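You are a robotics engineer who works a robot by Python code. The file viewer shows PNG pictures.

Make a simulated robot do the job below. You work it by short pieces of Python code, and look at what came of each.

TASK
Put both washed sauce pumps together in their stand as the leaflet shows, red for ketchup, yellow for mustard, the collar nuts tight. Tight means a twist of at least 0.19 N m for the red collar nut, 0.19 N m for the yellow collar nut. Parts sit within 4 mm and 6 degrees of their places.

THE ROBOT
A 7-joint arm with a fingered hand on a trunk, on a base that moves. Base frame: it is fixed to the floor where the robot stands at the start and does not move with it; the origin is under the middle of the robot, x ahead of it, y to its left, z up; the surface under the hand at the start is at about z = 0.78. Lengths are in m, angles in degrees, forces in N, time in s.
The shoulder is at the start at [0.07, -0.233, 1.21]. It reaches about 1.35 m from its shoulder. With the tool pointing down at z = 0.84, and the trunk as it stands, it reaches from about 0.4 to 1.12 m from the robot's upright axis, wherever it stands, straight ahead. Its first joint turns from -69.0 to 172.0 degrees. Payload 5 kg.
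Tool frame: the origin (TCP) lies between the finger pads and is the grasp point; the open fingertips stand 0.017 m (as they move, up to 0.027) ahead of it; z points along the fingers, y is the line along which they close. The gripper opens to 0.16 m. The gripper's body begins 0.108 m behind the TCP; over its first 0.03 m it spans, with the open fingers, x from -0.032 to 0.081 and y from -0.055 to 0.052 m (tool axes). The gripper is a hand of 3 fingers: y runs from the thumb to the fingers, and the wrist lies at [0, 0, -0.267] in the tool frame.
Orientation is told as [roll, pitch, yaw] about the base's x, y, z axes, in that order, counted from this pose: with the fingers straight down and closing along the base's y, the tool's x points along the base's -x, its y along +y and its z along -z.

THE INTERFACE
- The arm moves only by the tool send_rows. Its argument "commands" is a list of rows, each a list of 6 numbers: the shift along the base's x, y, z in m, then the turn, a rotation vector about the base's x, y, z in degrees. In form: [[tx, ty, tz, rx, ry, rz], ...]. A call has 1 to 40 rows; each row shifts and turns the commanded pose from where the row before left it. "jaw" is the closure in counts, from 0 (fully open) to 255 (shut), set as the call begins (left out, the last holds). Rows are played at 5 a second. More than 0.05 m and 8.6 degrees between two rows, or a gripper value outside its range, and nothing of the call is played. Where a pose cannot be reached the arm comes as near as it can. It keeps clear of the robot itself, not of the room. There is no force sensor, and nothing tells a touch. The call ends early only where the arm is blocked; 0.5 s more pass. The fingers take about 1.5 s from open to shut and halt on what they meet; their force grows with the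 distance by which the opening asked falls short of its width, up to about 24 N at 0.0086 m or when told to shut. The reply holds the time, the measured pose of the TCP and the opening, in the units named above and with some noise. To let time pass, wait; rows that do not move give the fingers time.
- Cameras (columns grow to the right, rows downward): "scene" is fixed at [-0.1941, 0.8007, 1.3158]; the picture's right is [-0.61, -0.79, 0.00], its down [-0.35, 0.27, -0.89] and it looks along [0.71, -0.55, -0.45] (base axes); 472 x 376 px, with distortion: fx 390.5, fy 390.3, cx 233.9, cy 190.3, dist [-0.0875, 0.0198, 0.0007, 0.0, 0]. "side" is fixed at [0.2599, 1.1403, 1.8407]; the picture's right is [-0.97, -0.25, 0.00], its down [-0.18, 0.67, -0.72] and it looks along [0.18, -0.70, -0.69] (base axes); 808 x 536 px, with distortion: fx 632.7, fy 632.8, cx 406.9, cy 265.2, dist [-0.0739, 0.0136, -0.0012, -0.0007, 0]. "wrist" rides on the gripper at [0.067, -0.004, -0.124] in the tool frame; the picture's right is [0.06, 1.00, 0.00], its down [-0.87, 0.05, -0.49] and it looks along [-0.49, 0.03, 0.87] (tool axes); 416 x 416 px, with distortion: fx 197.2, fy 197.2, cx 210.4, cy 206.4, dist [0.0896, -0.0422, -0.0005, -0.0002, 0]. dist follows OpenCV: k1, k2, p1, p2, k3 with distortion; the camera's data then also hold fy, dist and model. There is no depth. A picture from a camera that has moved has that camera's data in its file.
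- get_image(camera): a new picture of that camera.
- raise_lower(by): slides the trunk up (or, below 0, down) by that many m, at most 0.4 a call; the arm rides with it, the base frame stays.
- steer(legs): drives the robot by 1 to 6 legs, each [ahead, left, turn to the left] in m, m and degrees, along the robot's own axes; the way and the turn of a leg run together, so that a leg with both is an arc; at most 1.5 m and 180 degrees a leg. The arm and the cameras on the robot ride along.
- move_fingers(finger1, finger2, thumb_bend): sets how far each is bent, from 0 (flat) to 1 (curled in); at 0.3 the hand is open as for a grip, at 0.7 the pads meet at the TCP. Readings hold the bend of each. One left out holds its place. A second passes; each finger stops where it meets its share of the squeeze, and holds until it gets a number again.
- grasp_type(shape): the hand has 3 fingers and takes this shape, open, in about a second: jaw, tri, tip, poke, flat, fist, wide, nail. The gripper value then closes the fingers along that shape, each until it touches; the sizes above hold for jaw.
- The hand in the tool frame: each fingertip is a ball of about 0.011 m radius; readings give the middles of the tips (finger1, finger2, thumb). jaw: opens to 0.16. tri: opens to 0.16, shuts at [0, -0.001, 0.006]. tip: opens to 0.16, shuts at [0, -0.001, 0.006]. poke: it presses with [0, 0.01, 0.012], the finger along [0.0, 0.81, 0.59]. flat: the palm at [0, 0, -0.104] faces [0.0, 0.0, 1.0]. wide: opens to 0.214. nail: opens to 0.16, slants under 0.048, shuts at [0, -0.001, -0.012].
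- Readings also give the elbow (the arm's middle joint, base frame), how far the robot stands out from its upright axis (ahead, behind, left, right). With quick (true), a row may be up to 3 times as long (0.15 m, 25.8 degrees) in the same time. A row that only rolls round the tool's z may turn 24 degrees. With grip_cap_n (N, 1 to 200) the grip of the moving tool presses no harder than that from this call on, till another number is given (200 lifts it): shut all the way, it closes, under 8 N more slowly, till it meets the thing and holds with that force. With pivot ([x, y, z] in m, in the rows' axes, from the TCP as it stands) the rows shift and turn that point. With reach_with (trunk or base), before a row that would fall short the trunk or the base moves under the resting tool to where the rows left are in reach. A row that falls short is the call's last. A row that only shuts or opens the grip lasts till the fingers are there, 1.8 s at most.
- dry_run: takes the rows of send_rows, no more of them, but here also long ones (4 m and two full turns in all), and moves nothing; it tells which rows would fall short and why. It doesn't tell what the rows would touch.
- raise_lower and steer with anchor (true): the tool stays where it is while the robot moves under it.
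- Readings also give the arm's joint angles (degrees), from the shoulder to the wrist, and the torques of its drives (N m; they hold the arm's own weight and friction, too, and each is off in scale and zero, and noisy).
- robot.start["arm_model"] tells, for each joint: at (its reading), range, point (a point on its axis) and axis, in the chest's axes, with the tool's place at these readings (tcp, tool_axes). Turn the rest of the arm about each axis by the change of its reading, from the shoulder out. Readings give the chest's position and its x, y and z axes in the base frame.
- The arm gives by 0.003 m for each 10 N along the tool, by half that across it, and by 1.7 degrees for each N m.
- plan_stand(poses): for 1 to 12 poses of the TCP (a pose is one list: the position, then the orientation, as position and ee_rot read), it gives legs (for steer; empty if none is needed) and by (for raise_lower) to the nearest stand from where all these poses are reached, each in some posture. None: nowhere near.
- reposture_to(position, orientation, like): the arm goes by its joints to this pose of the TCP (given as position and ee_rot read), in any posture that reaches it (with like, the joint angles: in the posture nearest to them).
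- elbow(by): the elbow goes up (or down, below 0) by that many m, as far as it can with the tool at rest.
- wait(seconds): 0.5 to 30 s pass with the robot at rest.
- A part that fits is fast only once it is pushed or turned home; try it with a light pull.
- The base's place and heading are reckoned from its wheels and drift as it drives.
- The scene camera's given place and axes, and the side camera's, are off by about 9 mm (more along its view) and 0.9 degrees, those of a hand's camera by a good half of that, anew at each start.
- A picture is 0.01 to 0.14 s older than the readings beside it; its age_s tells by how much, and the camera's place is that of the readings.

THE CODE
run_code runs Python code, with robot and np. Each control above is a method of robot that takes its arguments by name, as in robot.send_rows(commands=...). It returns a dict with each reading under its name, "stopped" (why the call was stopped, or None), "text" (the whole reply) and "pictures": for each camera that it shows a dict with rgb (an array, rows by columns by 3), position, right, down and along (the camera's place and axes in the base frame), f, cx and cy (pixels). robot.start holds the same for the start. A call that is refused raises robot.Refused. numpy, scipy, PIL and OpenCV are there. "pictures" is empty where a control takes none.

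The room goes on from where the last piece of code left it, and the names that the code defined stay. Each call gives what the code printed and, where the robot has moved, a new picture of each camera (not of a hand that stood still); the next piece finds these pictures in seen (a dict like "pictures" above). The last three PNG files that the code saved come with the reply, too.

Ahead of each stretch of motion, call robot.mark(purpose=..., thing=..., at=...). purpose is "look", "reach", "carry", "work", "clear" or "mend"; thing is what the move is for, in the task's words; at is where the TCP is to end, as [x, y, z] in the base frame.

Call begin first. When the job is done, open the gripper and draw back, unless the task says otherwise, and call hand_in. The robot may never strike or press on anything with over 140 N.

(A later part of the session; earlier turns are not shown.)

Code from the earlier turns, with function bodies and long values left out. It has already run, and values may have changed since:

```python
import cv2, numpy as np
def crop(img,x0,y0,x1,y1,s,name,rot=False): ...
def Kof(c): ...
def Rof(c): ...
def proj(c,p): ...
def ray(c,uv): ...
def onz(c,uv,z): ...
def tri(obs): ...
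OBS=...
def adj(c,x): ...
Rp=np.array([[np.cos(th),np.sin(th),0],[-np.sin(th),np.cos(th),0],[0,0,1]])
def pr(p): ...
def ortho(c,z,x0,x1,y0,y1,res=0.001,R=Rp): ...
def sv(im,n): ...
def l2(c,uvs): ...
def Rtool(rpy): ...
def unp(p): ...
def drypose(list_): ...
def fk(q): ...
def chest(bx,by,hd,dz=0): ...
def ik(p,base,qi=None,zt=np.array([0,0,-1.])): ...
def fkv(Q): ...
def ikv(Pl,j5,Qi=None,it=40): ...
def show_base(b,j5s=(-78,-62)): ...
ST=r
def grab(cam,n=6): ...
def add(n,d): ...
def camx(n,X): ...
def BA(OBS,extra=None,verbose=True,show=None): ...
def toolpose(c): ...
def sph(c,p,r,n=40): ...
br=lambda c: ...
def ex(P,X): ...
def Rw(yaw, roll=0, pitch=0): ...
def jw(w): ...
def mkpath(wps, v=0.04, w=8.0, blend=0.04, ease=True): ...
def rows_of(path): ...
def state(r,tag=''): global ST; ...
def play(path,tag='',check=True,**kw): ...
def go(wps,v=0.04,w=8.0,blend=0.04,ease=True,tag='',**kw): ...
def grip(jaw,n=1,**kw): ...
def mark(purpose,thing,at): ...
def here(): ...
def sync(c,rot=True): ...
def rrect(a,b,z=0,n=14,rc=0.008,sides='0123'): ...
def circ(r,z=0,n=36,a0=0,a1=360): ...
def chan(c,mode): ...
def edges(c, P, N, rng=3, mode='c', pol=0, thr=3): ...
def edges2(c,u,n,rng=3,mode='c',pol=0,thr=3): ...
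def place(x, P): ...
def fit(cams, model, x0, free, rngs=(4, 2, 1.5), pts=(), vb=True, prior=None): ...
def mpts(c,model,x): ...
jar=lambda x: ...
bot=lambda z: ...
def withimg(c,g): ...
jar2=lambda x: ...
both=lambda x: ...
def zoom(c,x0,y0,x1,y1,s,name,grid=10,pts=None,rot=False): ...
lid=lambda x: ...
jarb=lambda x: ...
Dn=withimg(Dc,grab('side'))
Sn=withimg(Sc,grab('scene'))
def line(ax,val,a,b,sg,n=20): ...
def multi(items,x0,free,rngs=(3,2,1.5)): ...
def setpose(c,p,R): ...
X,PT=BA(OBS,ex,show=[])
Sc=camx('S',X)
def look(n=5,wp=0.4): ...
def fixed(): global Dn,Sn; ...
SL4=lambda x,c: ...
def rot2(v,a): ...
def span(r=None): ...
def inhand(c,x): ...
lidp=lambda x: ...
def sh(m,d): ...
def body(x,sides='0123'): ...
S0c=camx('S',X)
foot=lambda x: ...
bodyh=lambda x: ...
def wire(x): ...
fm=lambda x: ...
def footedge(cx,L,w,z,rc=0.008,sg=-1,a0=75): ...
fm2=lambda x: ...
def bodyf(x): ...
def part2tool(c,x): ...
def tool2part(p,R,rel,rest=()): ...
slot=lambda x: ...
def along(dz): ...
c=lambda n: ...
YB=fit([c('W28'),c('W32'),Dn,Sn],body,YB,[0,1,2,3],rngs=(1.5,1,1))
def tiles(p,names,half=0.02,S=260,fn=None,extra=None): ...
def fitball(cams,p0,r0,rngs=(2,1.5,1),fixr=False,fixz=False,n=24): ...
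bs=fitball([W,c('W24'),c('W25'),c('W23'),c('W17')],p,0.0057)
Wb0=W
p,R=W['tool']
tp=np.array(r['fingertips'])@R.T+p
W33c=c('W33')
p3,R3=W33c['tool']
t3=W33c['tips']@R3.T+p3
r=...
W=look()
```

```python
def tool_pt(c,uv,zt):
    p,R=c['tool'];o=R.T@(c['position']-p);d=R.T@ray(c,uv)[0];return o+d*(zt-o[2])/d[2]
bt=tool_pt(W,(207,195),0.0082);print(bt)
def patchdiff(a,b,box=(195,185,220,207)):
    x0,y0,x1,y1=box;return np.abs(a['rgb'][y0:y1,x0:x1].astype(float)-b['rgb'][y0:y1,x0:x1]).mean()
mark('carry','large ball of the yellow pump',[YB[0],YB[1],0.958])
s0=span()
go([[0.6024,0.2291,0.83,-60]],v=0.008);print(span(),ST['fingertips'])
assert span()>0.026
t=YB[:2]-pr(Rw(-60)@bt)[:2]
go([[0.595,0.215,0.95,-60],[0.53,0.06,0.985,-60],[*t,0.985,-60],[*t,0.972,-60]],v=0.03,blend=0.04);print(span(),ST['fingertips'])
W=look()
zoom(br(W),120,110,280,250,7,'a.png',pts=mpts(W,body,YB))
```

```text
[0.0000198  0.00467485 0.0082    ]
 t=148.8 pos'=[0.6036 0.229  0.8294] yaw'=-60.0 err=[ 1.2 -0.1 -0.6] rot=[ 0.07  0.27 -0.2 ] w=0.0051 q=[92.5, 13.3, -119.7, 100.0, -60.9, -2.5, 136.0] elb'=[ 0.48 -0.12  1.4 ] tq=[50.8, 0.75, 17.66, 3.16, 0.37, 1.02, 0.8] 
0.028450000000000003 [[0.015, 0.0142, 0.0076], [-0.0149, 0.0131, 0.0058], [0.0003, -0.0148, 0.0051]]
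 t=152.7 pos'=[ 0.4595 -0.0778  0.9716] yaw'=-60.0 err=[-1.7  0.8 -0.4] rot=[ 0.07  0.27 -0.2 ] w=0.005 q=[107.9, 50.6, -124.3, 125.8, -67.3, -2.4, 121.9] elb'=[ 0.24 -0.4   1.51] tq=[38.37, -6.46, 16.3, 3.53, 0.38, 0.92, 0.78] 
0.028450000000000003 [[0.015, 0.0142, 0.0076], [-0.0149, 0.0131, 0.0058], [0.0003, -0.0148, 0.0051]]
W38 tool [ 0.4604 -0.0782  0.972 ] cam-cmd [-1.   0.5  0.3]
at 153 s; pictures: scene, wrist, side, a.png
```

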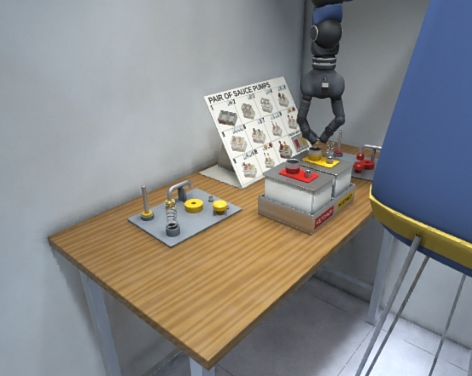

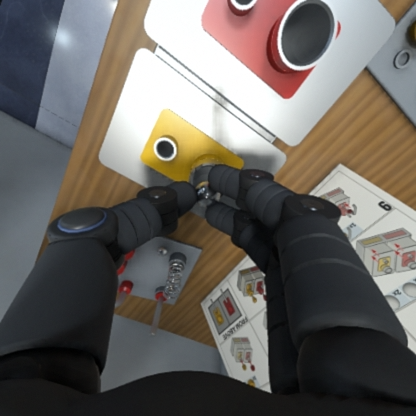

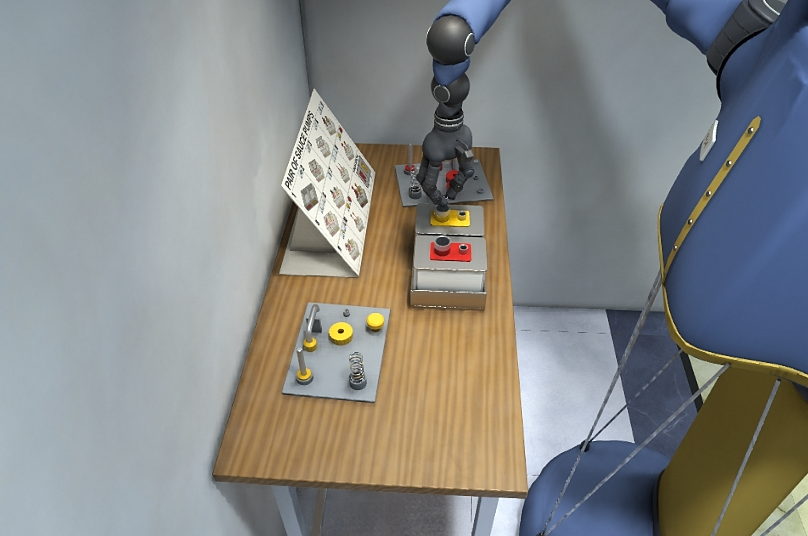

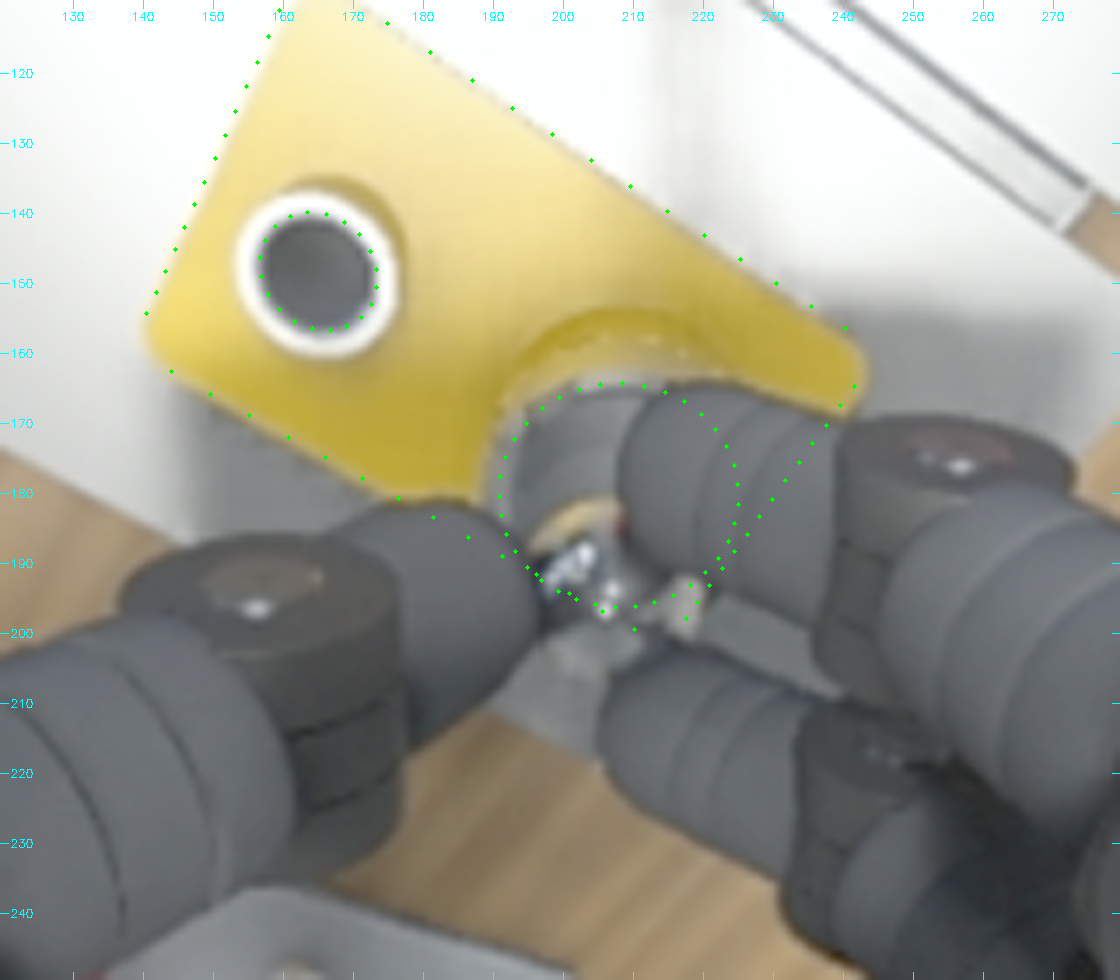

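```python
h=here()
go([[h[0]+0.0005,h[1],0.957,-60]],v=0.006)
grip(jw(0.028))
W=look();fixed()
sv(np.hstack([zoom(br(W),150,140,260,240,6,None,pts=mpts(W,body,YB)),zoom(br(Dn),410,180,490,280,6,None)]),'a.png')
W33c=c('W33');W37c=c('W37');W34c=c('W34')
bs=fitball([W37c,W34c,W33c,c('W24'),c('W25'),c('W23'),c('W17')],bs[:3],0.0055)
sv(tiles(bs[:3],['W37','W34','W33','W24','W17'],0.014,fn=br,extra=lambda cc:sph(cc,bs[:3],bs[3],16)),'b.png')
sv(ortho(c('W24'),0.786,0.56,0.78,0.09,0.37,0.00025),'c.png')
```

```text
t=154.0 pos'=[ 0.462  -0.0797  0.9564] yaw'=-60.0 err=[ 0.3 -1.2 -0.6] rot=[ 0.07  0.27 -0.2 ] w=0.005 q=[106.4, 50.4, -124.5, 125.0, -66.6, -3.6, 121.3] elb'=[ 0.25 -0.4   1.49] tq=[38.19, -6.05, 16.43, 3.48, 0.53, 0.9, 0.79] 
grip t=155.3 pos'=[ 0.4619 -0.0796  0.9565] yaw'=-60.0 err=[ 0.2 -1.  -0.5] rot=[ 0.07  0.27 -0.2 ] w=0.0284 q=[106.4, 50.4, -124.5, 125.0, -66.5, -3.5, 121.3] elb'=[ 0.25 -0.4   1.49] tq=[38.17, -6.34, 16.49, 4.25, 0.47, 0.96, 0.83] 
   tips [[0.0149, 0.0245, 0.0058], [-0.0137, 0.0241, 0.0055], [-0.0003, -0.0262, 0.0052]] [0.63, 0.63, 0.63]
W39 tool [ 0.4614 -0.0789  0.9564] cam-cmd [-1.2  0.1 -1.6]
ball [0.6696 0.1354 0.8008] 0.0052 med 0.3 141
at 155 s; pictures: scene, wrist, side, a.png, b.png, c.png
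```

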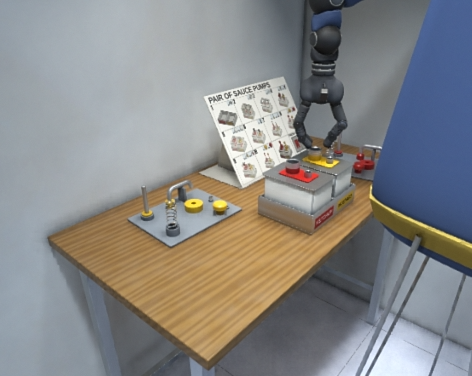

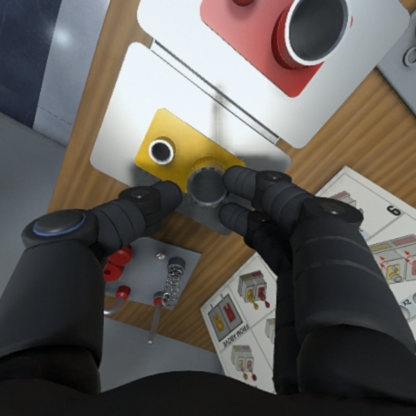

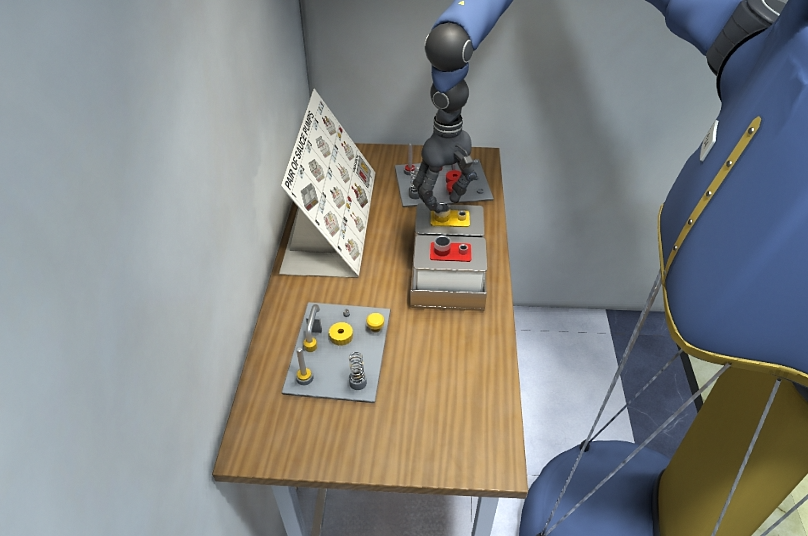

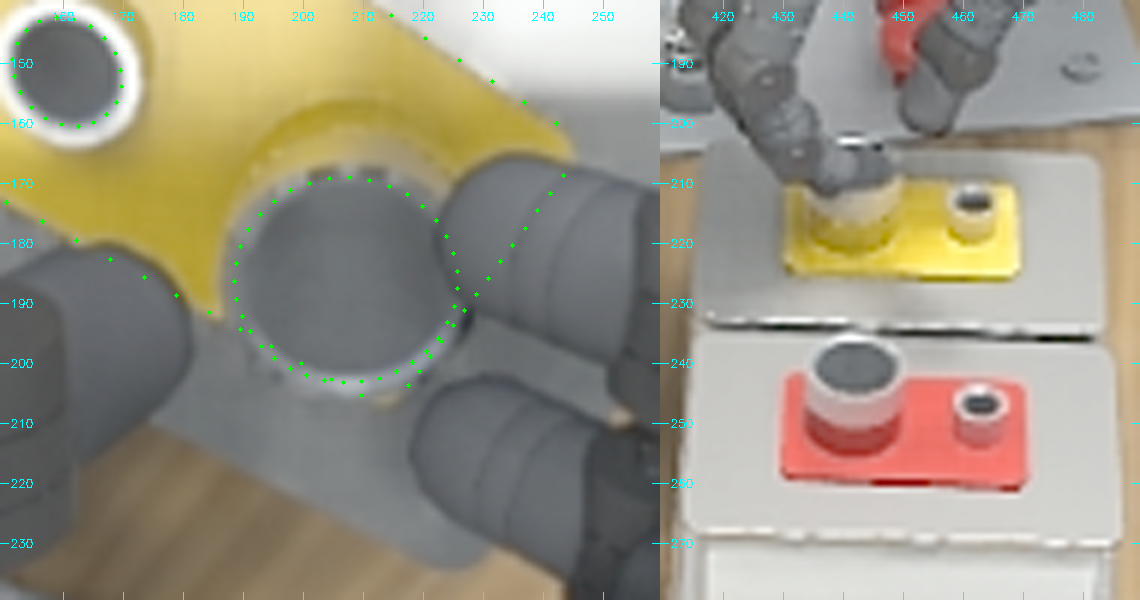

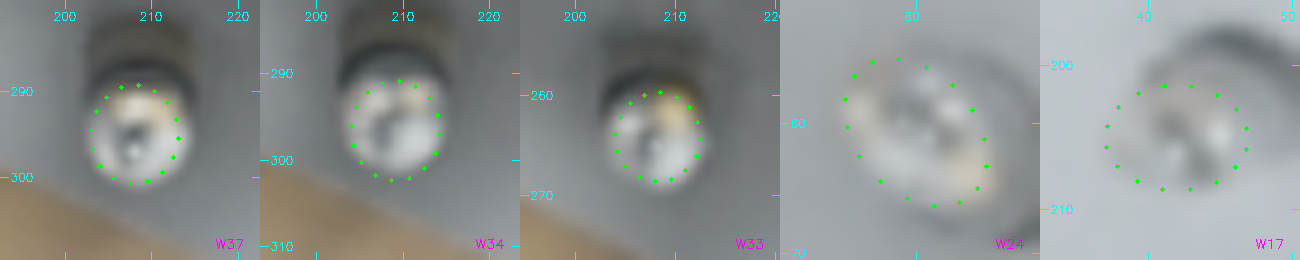

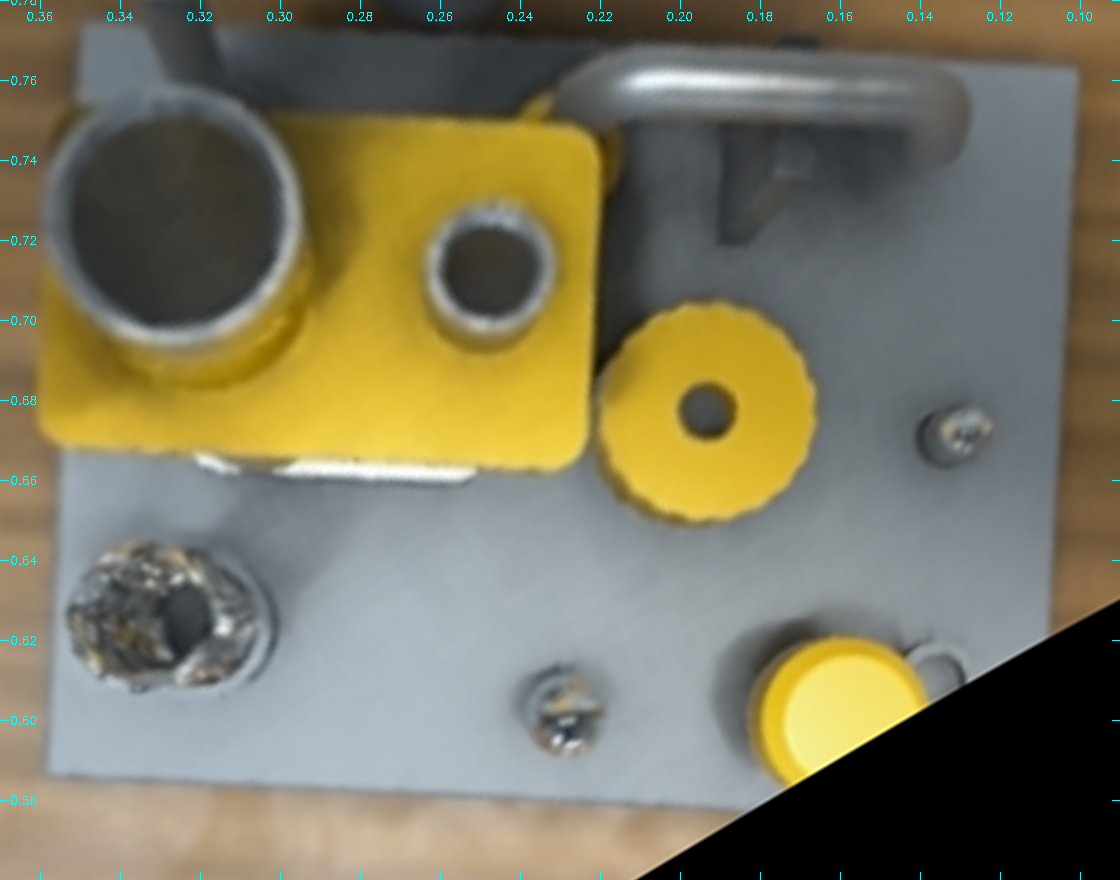

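```python
sv(np.vstack([np.hstack([ortho(dict(c(n),rgb=br(c(n))),z,0.6696-0.02,0.6696+0.02,0.1354-0.02,0.1354+0.02,0.00015) for n in('W37','W24','W17','W32','W23')]) for z in (0.786,0.796)]),'a.png')
sv(np.vstack([tiles(PT['rbs'],['W29','W30','D','S','W39'],0.014,fn=br),tiles(PT['rq'],['W29','W30','D','S','W38'],0.014,fn=br),tiles(unp([0.602,0.2293,0.79]),[Dn,Sn,'W23','W24','W10'],0.016,fn=br),tiles(bs[:3],[Dn,Sn,'W5','W14','W17'],0.016,fn=br)]),'b.png')
print(pr(PT['rbs']),pr(PT['rq']))
```

```text
[ 0.3706 -0.3947  0.7921] [ 0.368  -0.4707  0.7937]
at 155 s; pictures: a.png, b.png
```

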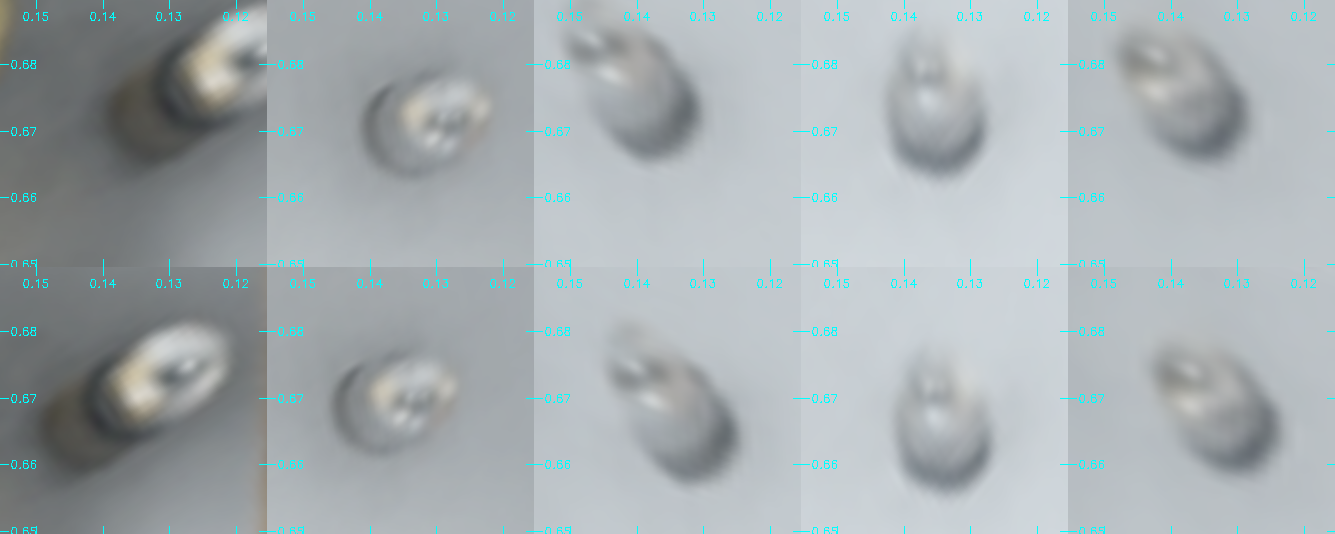

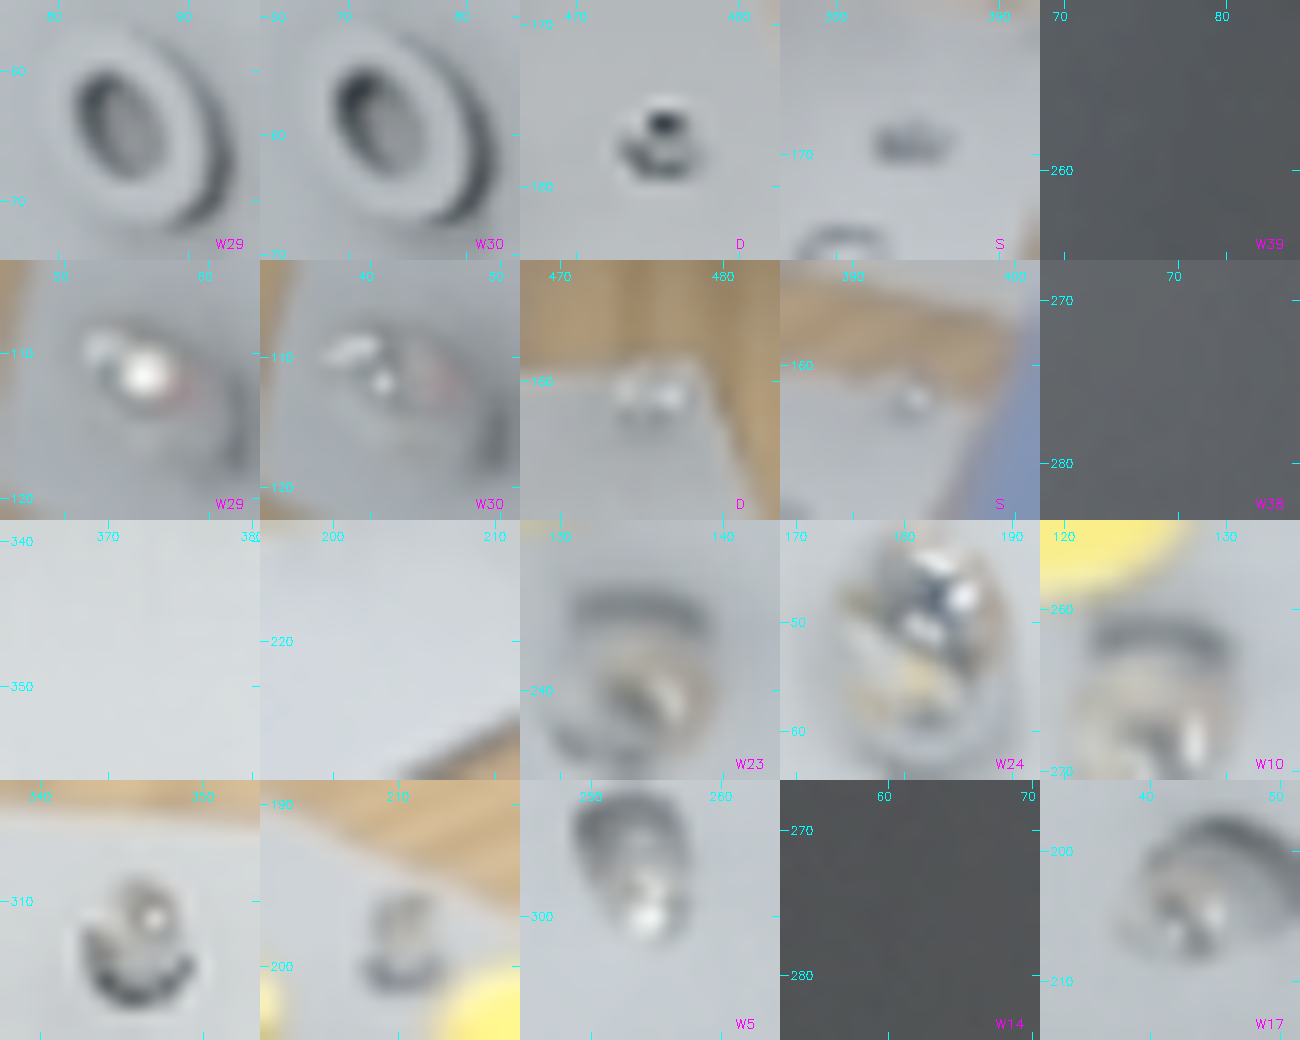

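```python
def tool_x(c,uv,xt):
    p,R=c['tool'];o=R.T@(c['position']-p);d=R.T@ray(c,uv)[0];return o+d*(xt-o[0])/d[0]
Sx=withimg(Sc,Sn);W33c=c('W33')
print([tool_x(W33c,uv,xx).round(4) for uv,xx in(((273.5,177.5),0.028),((326,209),0.029),((131,194.5),0.0135),((45,228),0.016),((263.5,220),-0.002))])
# thumb and finger caps from wrist + scene
p3,R3=W33c['tool']
for nm,w,s in (('thumb distal',(131,194.5),(217.3,196.5)),('thumb mid',(45,228),(225.7,183.7))):
    p,e=tri([(W33c,w),(Sc,s)]);print(nm,(R3.T@(p-p3)).round(4),e)
fixed()
sv(np.hstack([zoom(br(Dn),290,295,350,365,10,None),zoom(br(Sn),150,170,220,240,10,None)]),'a.png')
sv(np.hstack([zoom(br(c('W4')),240,270,310,330,9,None),zoom(br(c('W31')),350,100,416,180,6.75,None)]),'b.png')
sv(np.hstack([zoom(br(Dn),400,135,500,210,7,None),zoom(br(S0c),320,115,400,190,7,None)]),'c.png')
```

```text
[array([ 0.028 ,  0.0413, -0.0216]), array([ 0.029 ,  0.0522, -0.0571]), array([ 0.0135, -0.0397, -0.0231]), array([ 0.016 , -0.0598, -0.0605]), array([-0.002 ,  0.0419, -0.0199])]
thumb distal [ 0.0119 -0.0411 -0.0206] [array([-0.5,  0.3]), array([-0.1,  0.1])]
thumb mid [ 0.013  -0.0633 -0.0574] [array([-1.1,  1.1]), array([-0.1,  0.2])]
at 155 s; pictures: a.png, b.png, c.png
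```

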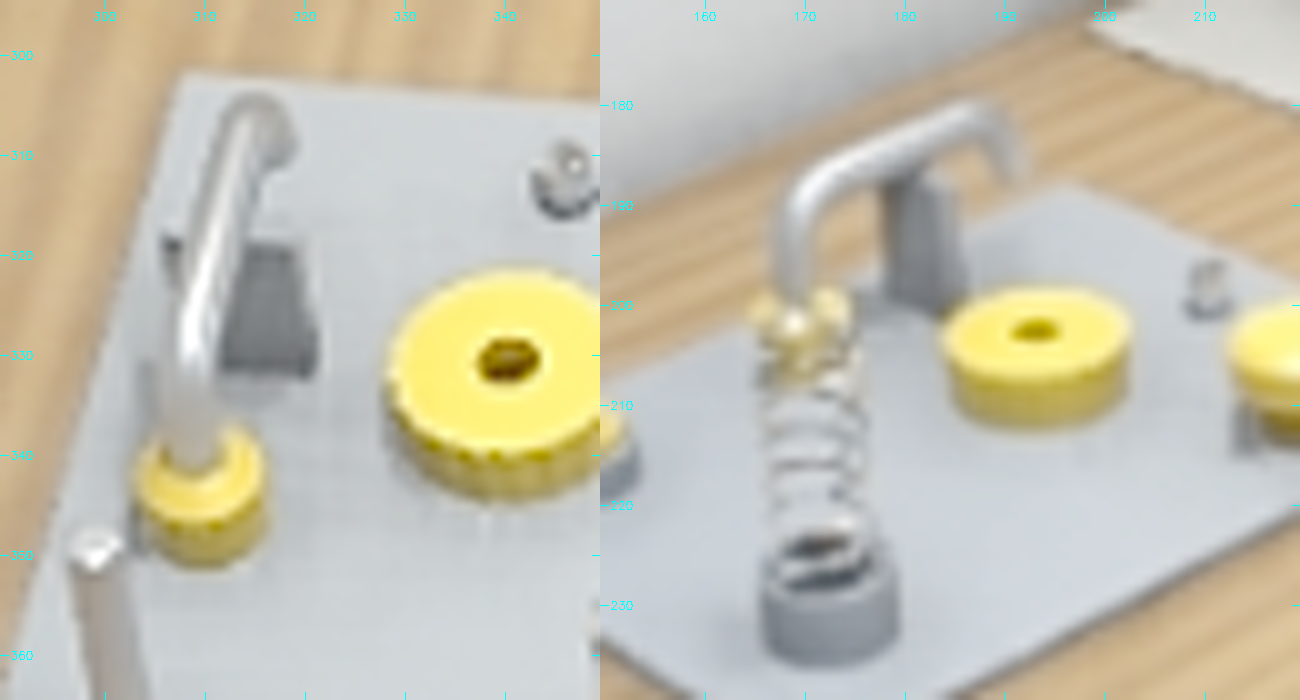

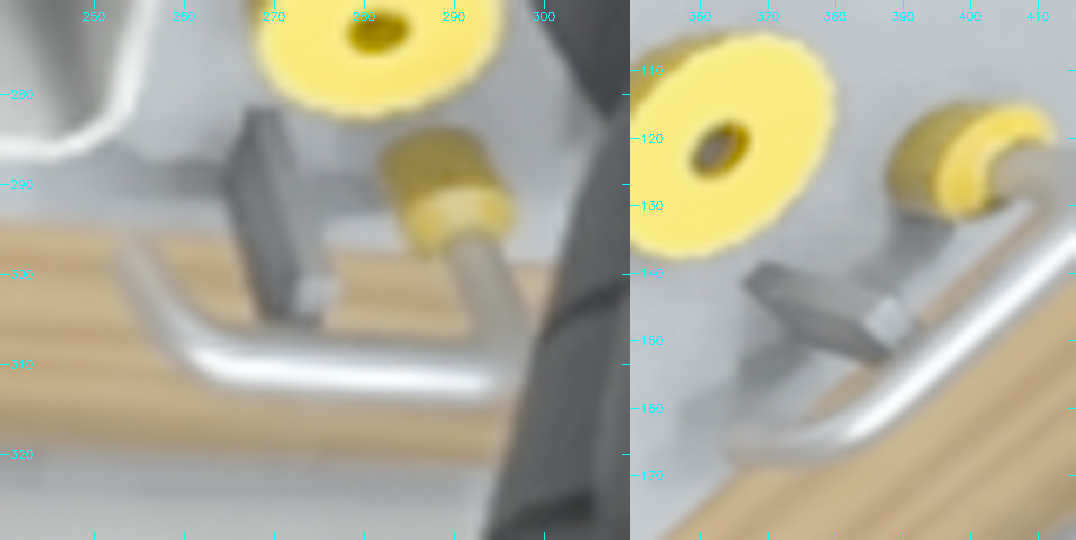

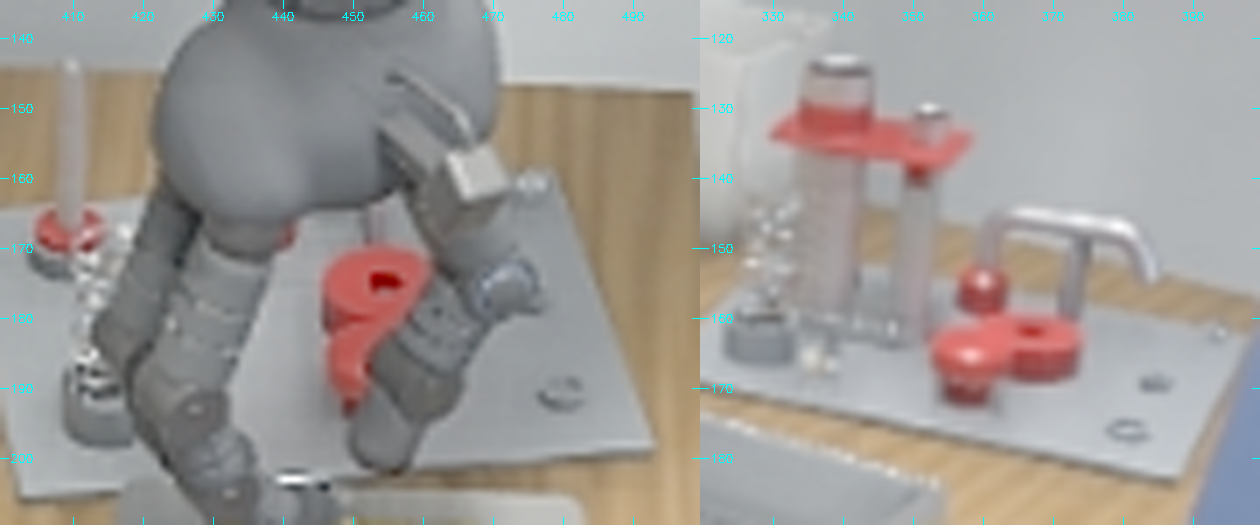

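```python
add('W31',{'ynut':(362.8,121.6)})
X,PT=BA(OBS,ex,show=['ynut','rnut','yrod','rrod','yknob','rknob','rbl','rq','rbs']);Dc=camx('D',X);Sc=camx('S',X)
T={}
for nm,o in {'ysock':[('D',(308.8,339.8)),('W31',(406,124.5)),('W4',(290.5,293.5)),('W2',(17,122))],
 'ybend':[('D',(309,330)),('S',(171,188)),('W4',(294,312))],
 'yfar':[('D',(315,306)),('S',(186,181.5)),('W4',(263,310.5)),('W31',(383,162))],
 'ynoz':[('S',(191,187)),('W4',(253.5,295)),('W31',(365,165)),('D',(317.5,310))],
 'yspr':[('D',(355,355)),('S',(170,202)),('W33',(338,103))],
 'ycup':[('D',(357.5,379)),('S',(172.3,226))],
 'rspr':[('D',(414.5,168.5)),('S',(330.5,144.5))],
 'rsock':[('D',(438.5,163)),('S',(360,154))],
 'rbend':[('D',(441,152)),('S',(362,146.5)),('W29',(128,162))],
 'rfar':[('D',(461,151)),('S',(379,147.5)),('W29',(76,131))],
 'rnoz':[('D',(465.7,158)),('S',(384,154.5)),('W29',(73,120))]}.items():
    p,e=tri([(c(n),uv) for n,uv in o]);T[nm]=pr(p);print(nm,pr(p),np.abs(e).max())
def caps(a,b,r,n=12): return [(np.array(a)+(np.array(b)-np.array(a))*t,r) for t in np.linspace(0,1,n)]
def disc(cx,r,z0,z1):
    o=[];e=min(0.004,r/2)
    for z in np.linspace(z0+e,z1-e,max(2,int((z1-z0)/0.006))):
        for rr in (r-e,(r-e)/2):
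            o+=[(np.array([cx[0]+rr*np.cos(a),cx[1]+rr*np.sin(a),z]),e) for a in np.linspace(0,2*np.pi,20,endpoint=False)]
    return o
OB={}
for k in 'yr':
    OB[k+'nut']=disc(pr(PT[k+'nut']),0.0245,0.79,0.807);OB[k+'knob']=disc(pr(PT[k+'knob']),0.0185,0.79,0.821)
    OB[k+'spout']=caps(T[k+'sock'],T[k+'bend']+[0,0,0],0.008)+caps(T[k+'bend'],T[k+'far'],0.007)+caps(T[k+'far'],T[k+'noz'],0.007)+disc(T[k+'sock'],0.0125,0.79,T[k+'sock'][2])
    m=T[k+'bend']*0.4+T[k+'far']*0.6;d=T[k+'far']-T[k+'bend'];nn=np.array([-d[1],d[0],0])/np.linalg.norm(d[:2])
    OB[k+'post']=caps([*(m+0.018*nn)[:2],0.79],m+0.01*nn-[0,0,0.008],0.005)+caps([*(m-0.018*nn)[:2],0.79],m-0.01*nn-[0,0,0.008],0.005)
    OB[k+'spring']=disc(T[k+'spr'],0.015,0.79,T[k+'spr'][2])
    rp=pr(PT[k+'rod']);OB[k+'rod']=caps([*rp[:2],0.8],rp,0.005)+disc(rp,0.018,0.79,0.805)
def handmodel(w):
    a=w/2+0.0105;o=[]
    for x,s in((0.015,1),(-0.015,1),(0,-1)):
        k=1 if s>0 else 1.08
        J=[(a,0.006),(0.016+a*0.95,-0.021),((0.041+a*0.5)*k,-0.058),(0.035,-0.11)];Rr=[0.0105,0.0135,0.015,0.016]
        for i in range(3):
            for t in np.linspace(0,1,6): o.append((np.array([x,s*(J[i][0]*(1-t)+J[i+1][0]*t),J[i][1]*(1-t)+J[i+1][1]*t]),Rr[i]*(1-t)+Rr[i+1]*t))
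    o+=caps([0,-0.02,-0.14],[0,0.02,-0.14],0.036,3)+caps([0.03,0,-0.125],[0.068,-0.002,-0.125],0.017,4)
    return np.array([p for p,r in o]),np.array([r for p,r in o])
def clear(pos,yaw,w,skip=(),roll=0,pitch=0):
    P,r=handmodel(w);P=P@(Rp@Rw(yaw,roll,pitch)).T+pos;best=(1,'')
    for k,o in OB.items():
        if k in skip: continue
        Q=np.array([p for p,_ in o]);q=np.array([x for _,x in o])
        d=(np.linalg.norm(P[:,None]-Q[None],axis=2)-r[:,None]-q[None]).min()
        best=min(best,(round(float(d),3),k))
    return best
def yawscan(pos,w,skip=(),off=0,yaws=range(-105,200,15)):
    print([(y,*clear(np.array(pos)-pr(Rw(y)@np.array([off,0,0])),y,w,skip)) for y in yaws])
yawscan([0.6696,0.1354,0.8085],0.024,off=0.008)
yawscan([0.368,-0.4707,0.807],0.024,off=0.008)
yawscan([0.4987,-0.296,0.808],0.032)
```

```text
cost 46.28233595825853
[[ 1.02 -5.58 -5.66  0.08  0.06  0.15]
 [-3.05  5.08 -6.72  0.05  0.54 -0.54]
 [ 6.42  1.4  -2.51  0.48 -0.08 -0.38]] [-0.0012  0.002  -0.0022]
sd HE [0.49 0.46 0.63 0.07 0.08 0.06]
yrod [0.733  0.3128 0.8829] D(0.2, -0.2) S(0.0, -0.4) W1(0.1, -0.3) W2(0.1, -0.0) W3(-0.0, 0.2) W24(-0.1, -0.1)
ynut [0.6728 0.1985 0.806 ] S(0.1, 0.2) W0(0.3, 0.0) W1(0.1, -0.1) W4(0.0, 0.0) W9(-0.5, -0.1) W10(0.4, -0.2) W24(-0.2, 0.0) W31(0.1, 0.1)
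yknob [0.5999 0.1709 0.8191] D(0.4, 0.2) S(0.1, 0.0) W0(0.1, 0.2) W1(-0.2, 0.2)
rnut [ 0.4299 -0.3809  0.8061] D(-0.1, 0.1) S(-0.2, 0.2) W29(-0.1, 0.0)
rknob [ 0.4347 -0.3217  0.8165] D(-0.1, 0.1) S(0.1, -0.1)
rbl [ 0.4986 -0.2961  0.8024] D(-0.1, -0.3) S(0.5, 0.0) W0(0.2, 0.0)
rbs [ 0.3704 -0.3939  0.7924] D(0.1, -0.1) S(-0.2, 0.1) W29(-0.0, 0.0)
rq [ 0.3678 -0.4706  0.7935] D(0.0, -0.0) S(-0.0, 0.0)
rrod [ 0.5571 -0.415   0.8829] W29(0.0, -0.0) W6(-0.0, 0.0)
ysock [0.7345 0.2308 0.8065] 1.7
ybend [0.7334 0.2249 0.841 ] 1.6
yfar [0.7309 0.1655 0.8427] 1.0
ynoz [0.7294 0.1514 0.817 ] 1.2
yspr [0.6231 0.3168 0.8755] 2.5
ycup [0.6219 0.3206 0.8082] 0.9
rspr [ 0.5407 -0.323   0.8611] 0.9
rsock [ 0.4761 -0.4284  0.8098] 0.4
rbend [ 0.4729 -0.4366  0.8388] 1.2
rfar [ 0.4148 -0.4424  0.845 ] 2.0
rnoz [ 0.3981 -0.4478  0.8201] 1.2
[(-105, 0.011, 'yspout'), (-90, 0.006, 'yspout'), (-75, 0.002, 'yspout'), (-60, 0.005, 'yspout'), (-45, -0.001, 'yspout'), (-30, -0.001, 'yspout'), (-15, 0.001, 'ynut'), (0, 0.003, 'ynut'), (15, -0.0, 'ynut'), (30, -0.004, 'ynut'), (45, -0.005, 'ynut'), (60, -0.001, 'ynut'), (75, 0.005, 'ynut'), (90, 0.005, 'yspout'), (105, -0.0, 'yspout'), (120, 0.003, 'yspout'), (135, 0.005, 'ynut'), (150, 0.002, 'ynut'), (165, 0.001, 'ynut'), (180, 0.003, 'ynut'), (195, 0.008, 'ynut')]
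[(-105, 0.005, 'rspout'), (-90, -0.003, 'rspout'), (-75, -0.013, 'rspout'), (-60, -0.015, 'rspout'), (-45, -0.008, 'rspout'), (-30, -0.018, 'rspout'), (-15, -0.016, 'rspout'), (0, -0.008, 'rspout'), (15, 0.002, 'rspout'), (30, 0.01, 'rspout'), (45, 0.018, 'rspout'), (60, 0.013, 'rspout'), (75, 0.004, 'rspout'), (90, -0.004, 'rspout'), (105, -0.013, 'rspout'), (120, -0.015, 'rspout'), (135, -0.006, 'rspout'), (150, 0.003, 'rspout'), (165, 0.012, 'rspout'), (180, 0.02, 'rspout'), (195, 0.027, 'rspout')]
[(-105, -0.017, 'rspring'), (-90, -0.016, 'rspring'), (-75, -0.005, 'rspring'), (-60, 0.001, 'rknob'), (-45, 0.006, 'rknob'), (-30, 0.015, 'rknob'), (-15, 0.023, 'rspring'), (0, 0.016, 'rspring'), (15, 0.006, 'rspring'), (30, -0.006, 'rspring'), (45, -0.017, 'rspring'), (60, -0.017, 'rspring'), (75, -0.014, 'rspring'), (90, -0.002, 'rknob'), (105, 0.001, 'rknob'), (120, 0.0, 'rknob'), (135, -0.002, 'rknob'), (150, 0.002, 'rknob'), (165, 0.009, 'rspring'), (180, 0.001, 'rspring'), (195, -0.009, 'rspring')]
at 155 s; pictures: none, as the robot has not moved
```

```python
yawscan([0.6696,0.1354,0.8085],0.024,off=0.008,yaws=range(185,235,5))
bsP=pr(bs[:3]);YW=203
BO=np.array([0.008,0,0])
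t=bsP[:2]-pr(Rw(YW)@BO)[:2]
mark('reach','small ball of the yellow pump',[*t,0.8085])
h=here()
go([[h[0],h[1],0.985,-55],[0.62,0.10,0.985,170],[*t,0.92,YW],[*t,0.835,YW]],jaw=jw(0.022),blend=0.03,w=8.3);print(ST['fingertips'])
W=look(8)
b1=fitball([W],bs[:3],0.0054,fixz=True)
p,R=W['tool'];tp=W['tips']@R.T+p
zoom(br(W),160,140,260,240,9,'a.png',pts=np.vstack([sph(W,b1[:3],b1[3],16)]+[sph(W,q,r_,20) for q,r_ in zip(tp,(0.0095,0.0095,0.011))]))
```

```text
[(185, 0.005, 'ynut'), (190, 0.006, 'ynut'), (195, 0.008, 'ynut'), (200, 0.01, 'ynut'), (205, 0.013, 'ynut'), (210, 0.015, 'yknob'), (215, 0.013, 'yknob'), (220, 0.012, 'yknob'), (225, 0.011, 'yknob'), (230, 0.011, 'yknob')]
 t=162.9 pos'=[0.6616 0.132  0.8348] yaw'=203.0 err=[-0.6 -0.3 -0.2] rot=[0.14 0.17 0.2 ] w=0.0214 q=[97.0, 17.1, -127.7, 94.8, -54.1, 3.7, -136.0] elb'=[ 0.47 -0.15  1.45] tq=[52.76, 1.72, 16.38, 1.73, 0.42, 0.88, 0.89] 
[[0.0145, 0.0213, 0.0055], [-0.0148, 0.0207, 0.0054], [0.0007, -0.0225, 0.0051]]
W40 tool [0.6616 0.1321 0.835 ] cam-cmd [-1.4 -0.4  0.3]
ball [0.6697 0.136  0.8008] 0.0049 med 0.17 23
at 163 s; pictures: scene, wrist, side, a.png
```

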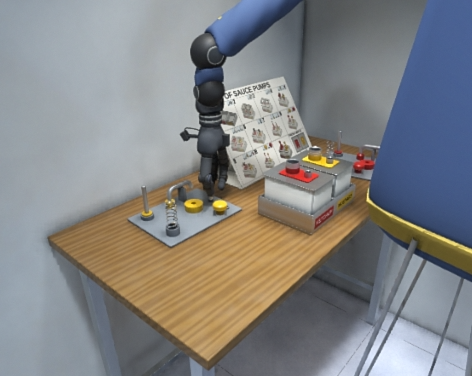

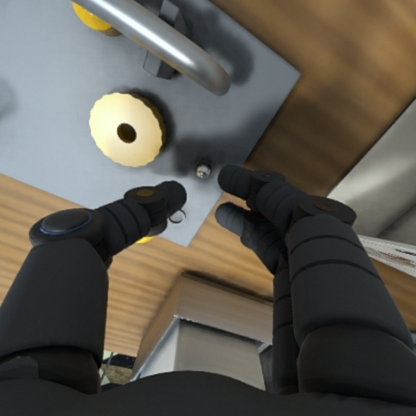

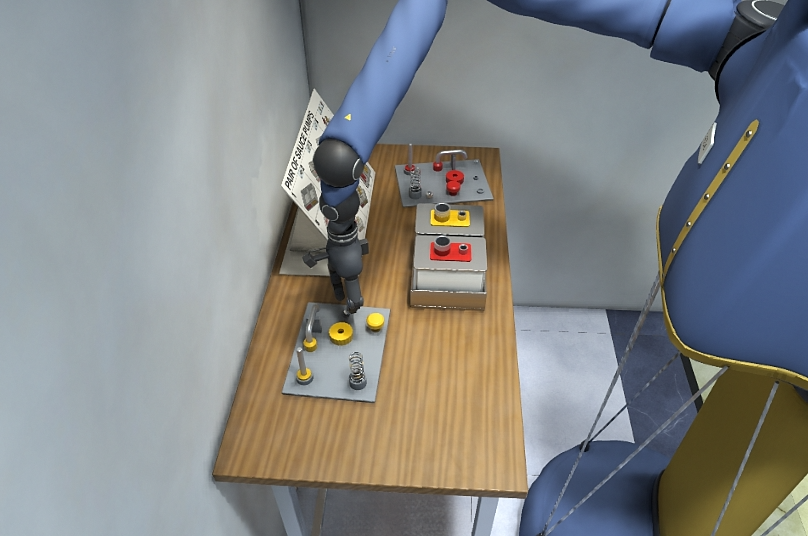

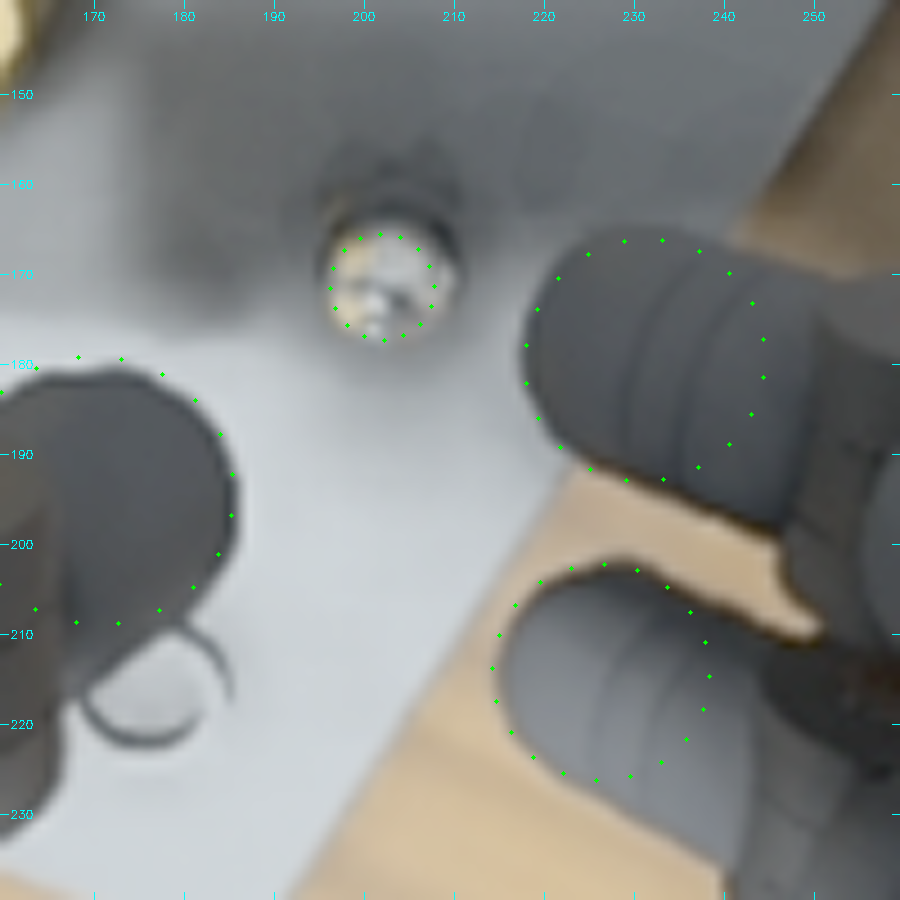

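```python
b=onz(W,[(202.8,171)],0.8008)[0];print(pr(b))
h=here();d=pr(b)[:2]-pr(W['tool'][0]+Rw(YW)@BO)[:2];print(d)
t=h[:2]+0.5*d+0.5*(pr(b)[:2]-pr(Rw(YW)@BO)[:2]-h[:2])
go([[*t,0.8085,YW]],v=0.008)
W=look(8)
p,R=W['tool'];tp=W['tips']@R.T+p
zoom(br(W),160,145,260,235,10,'a.png',pts=np.vstack([sph(W,p+R@np.array([0.008,0,0.0077]),0.0057,16)]))
```

```text
[0.6704 0.1355 0.8008]
[0.0014 0.0003]
 t=164.3 pos'=[0.6634 0.1314 0.8079] yaw'=203.0 err=[ 0.1 -1.1 -0.6] rot=[ 0.22 -0.01  0.1 ] w=0.0214 q=[94.9, 16.5, -128.3, 93.0, -52.9, 2.8, -136.8] elb'=[ 0.47 -0.15  1.43] tq=[52.25, 1.22, 16.27, 2.28, 0.57, 0.84, 0.81] 
W41 tool [0.6625 0.1322 0.808 ] cam-cmd [-2.6  0.1 -1. ]
at 164 s; pictures: scene, wrist, side, a.png
```

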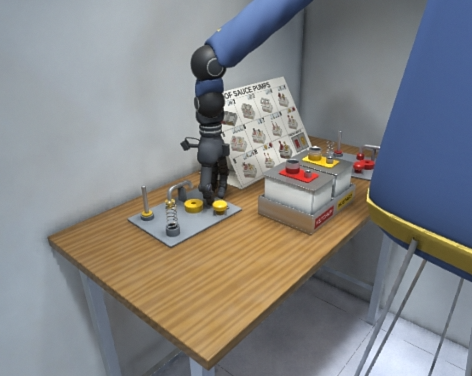

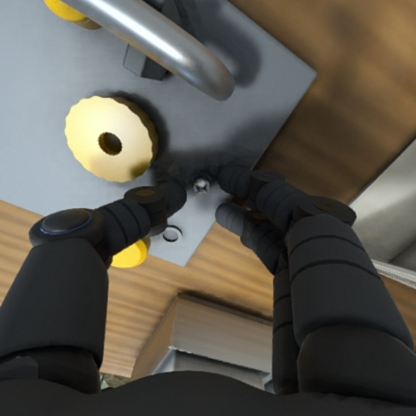

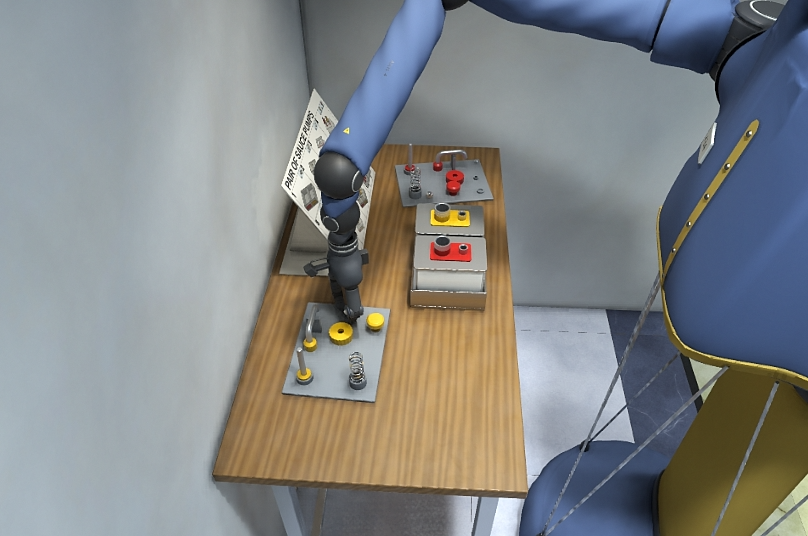

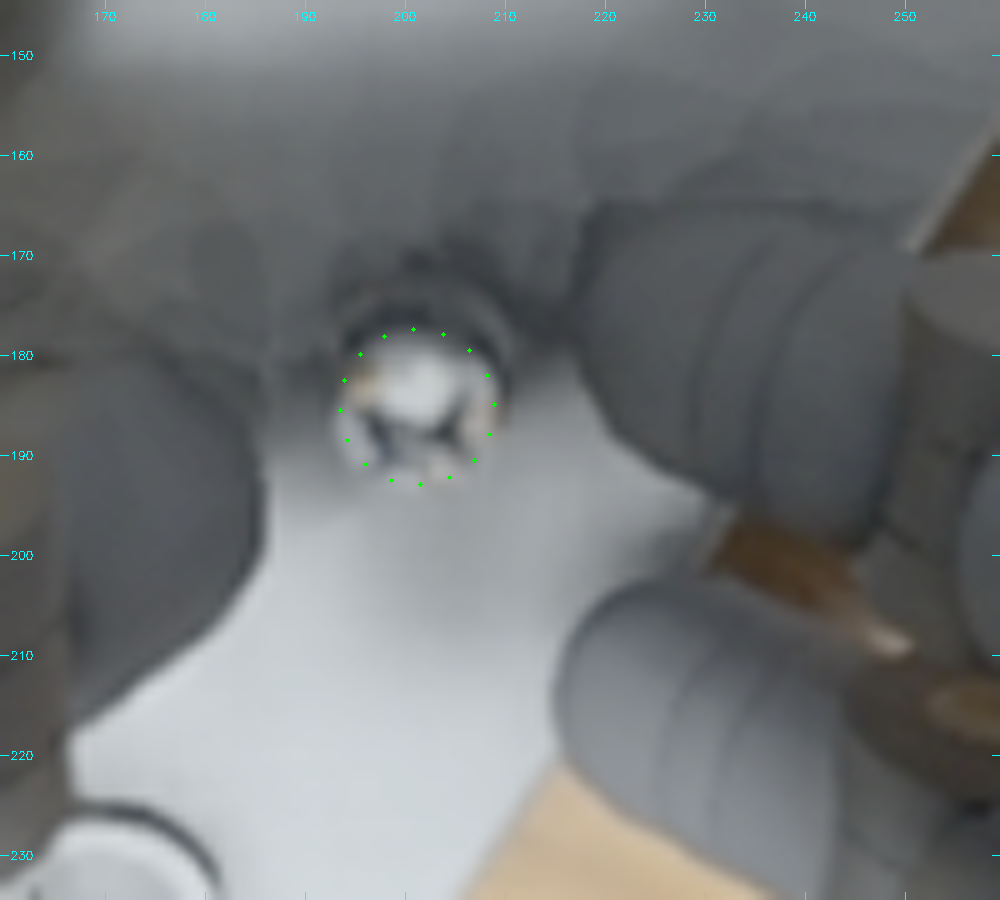

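```python
r=grip(255,grip_cap_n=5)
r=robot.wait(seconds=0.5);state(r);print(r['fingertips'])
W=look(8);Ws0=W
p,R=W['tool']
zoom(br(W),160,145,260,235,10,'a.png',pts=np.vstack([sph(W,p+R@np.array([0.008,0,0.0077]),0.0057,16)]))
```

```text
grip t=165.6 pos'=[0.6633 0.1316 0.808 ] yaw'=203.0 err=[ 0.  -0.9 -0.5] rot=[ 0.22 -0.01  0.1 ] w=0.0022 q=[94.9, 16.5, -128.3, 93.0, -52.9, 2.7, -136.8] elb'=[ 0.47 -0.15  1.43] tq=[53.42, 0.88, 16.29, 1.6, 0.27, 0.74, 0.82] 
   tips [[0.0147, 0.0117, 0.0071], [-0.0146, 0.0081, 0.0052], [0.0006, -0.0134, 0.0054]] [0.69, 0.71, 0.69]
 t=166.1 pos'=[0.6634 0.1315 0.808 ] yaw'=203.0 err=[ 0.1 -1.  -0.5] rot=[ 0.22 -0.01  0.1 ] w=0.0025 q=[94.9, 16.5, -128.3, 93.0, -52.9, 2.7, -136.8] elb'=[ 0.47 -0.15  1.43] tq=[52.48, 1.12, 15.84, 1.38, 0.3, 0.78, 0.81] 
[[0.0147, 0.0117, 0.0071], [-0.0146, 0.0081, 0.0052], [0.0001, -0.0126, 0.0046]]
W42 tool [0.6626 0.1323 0.8081] cam-cmd [-2.5  0.3 -1. ]
at 166 s; pictures: scene, wrist, side, a.png
```

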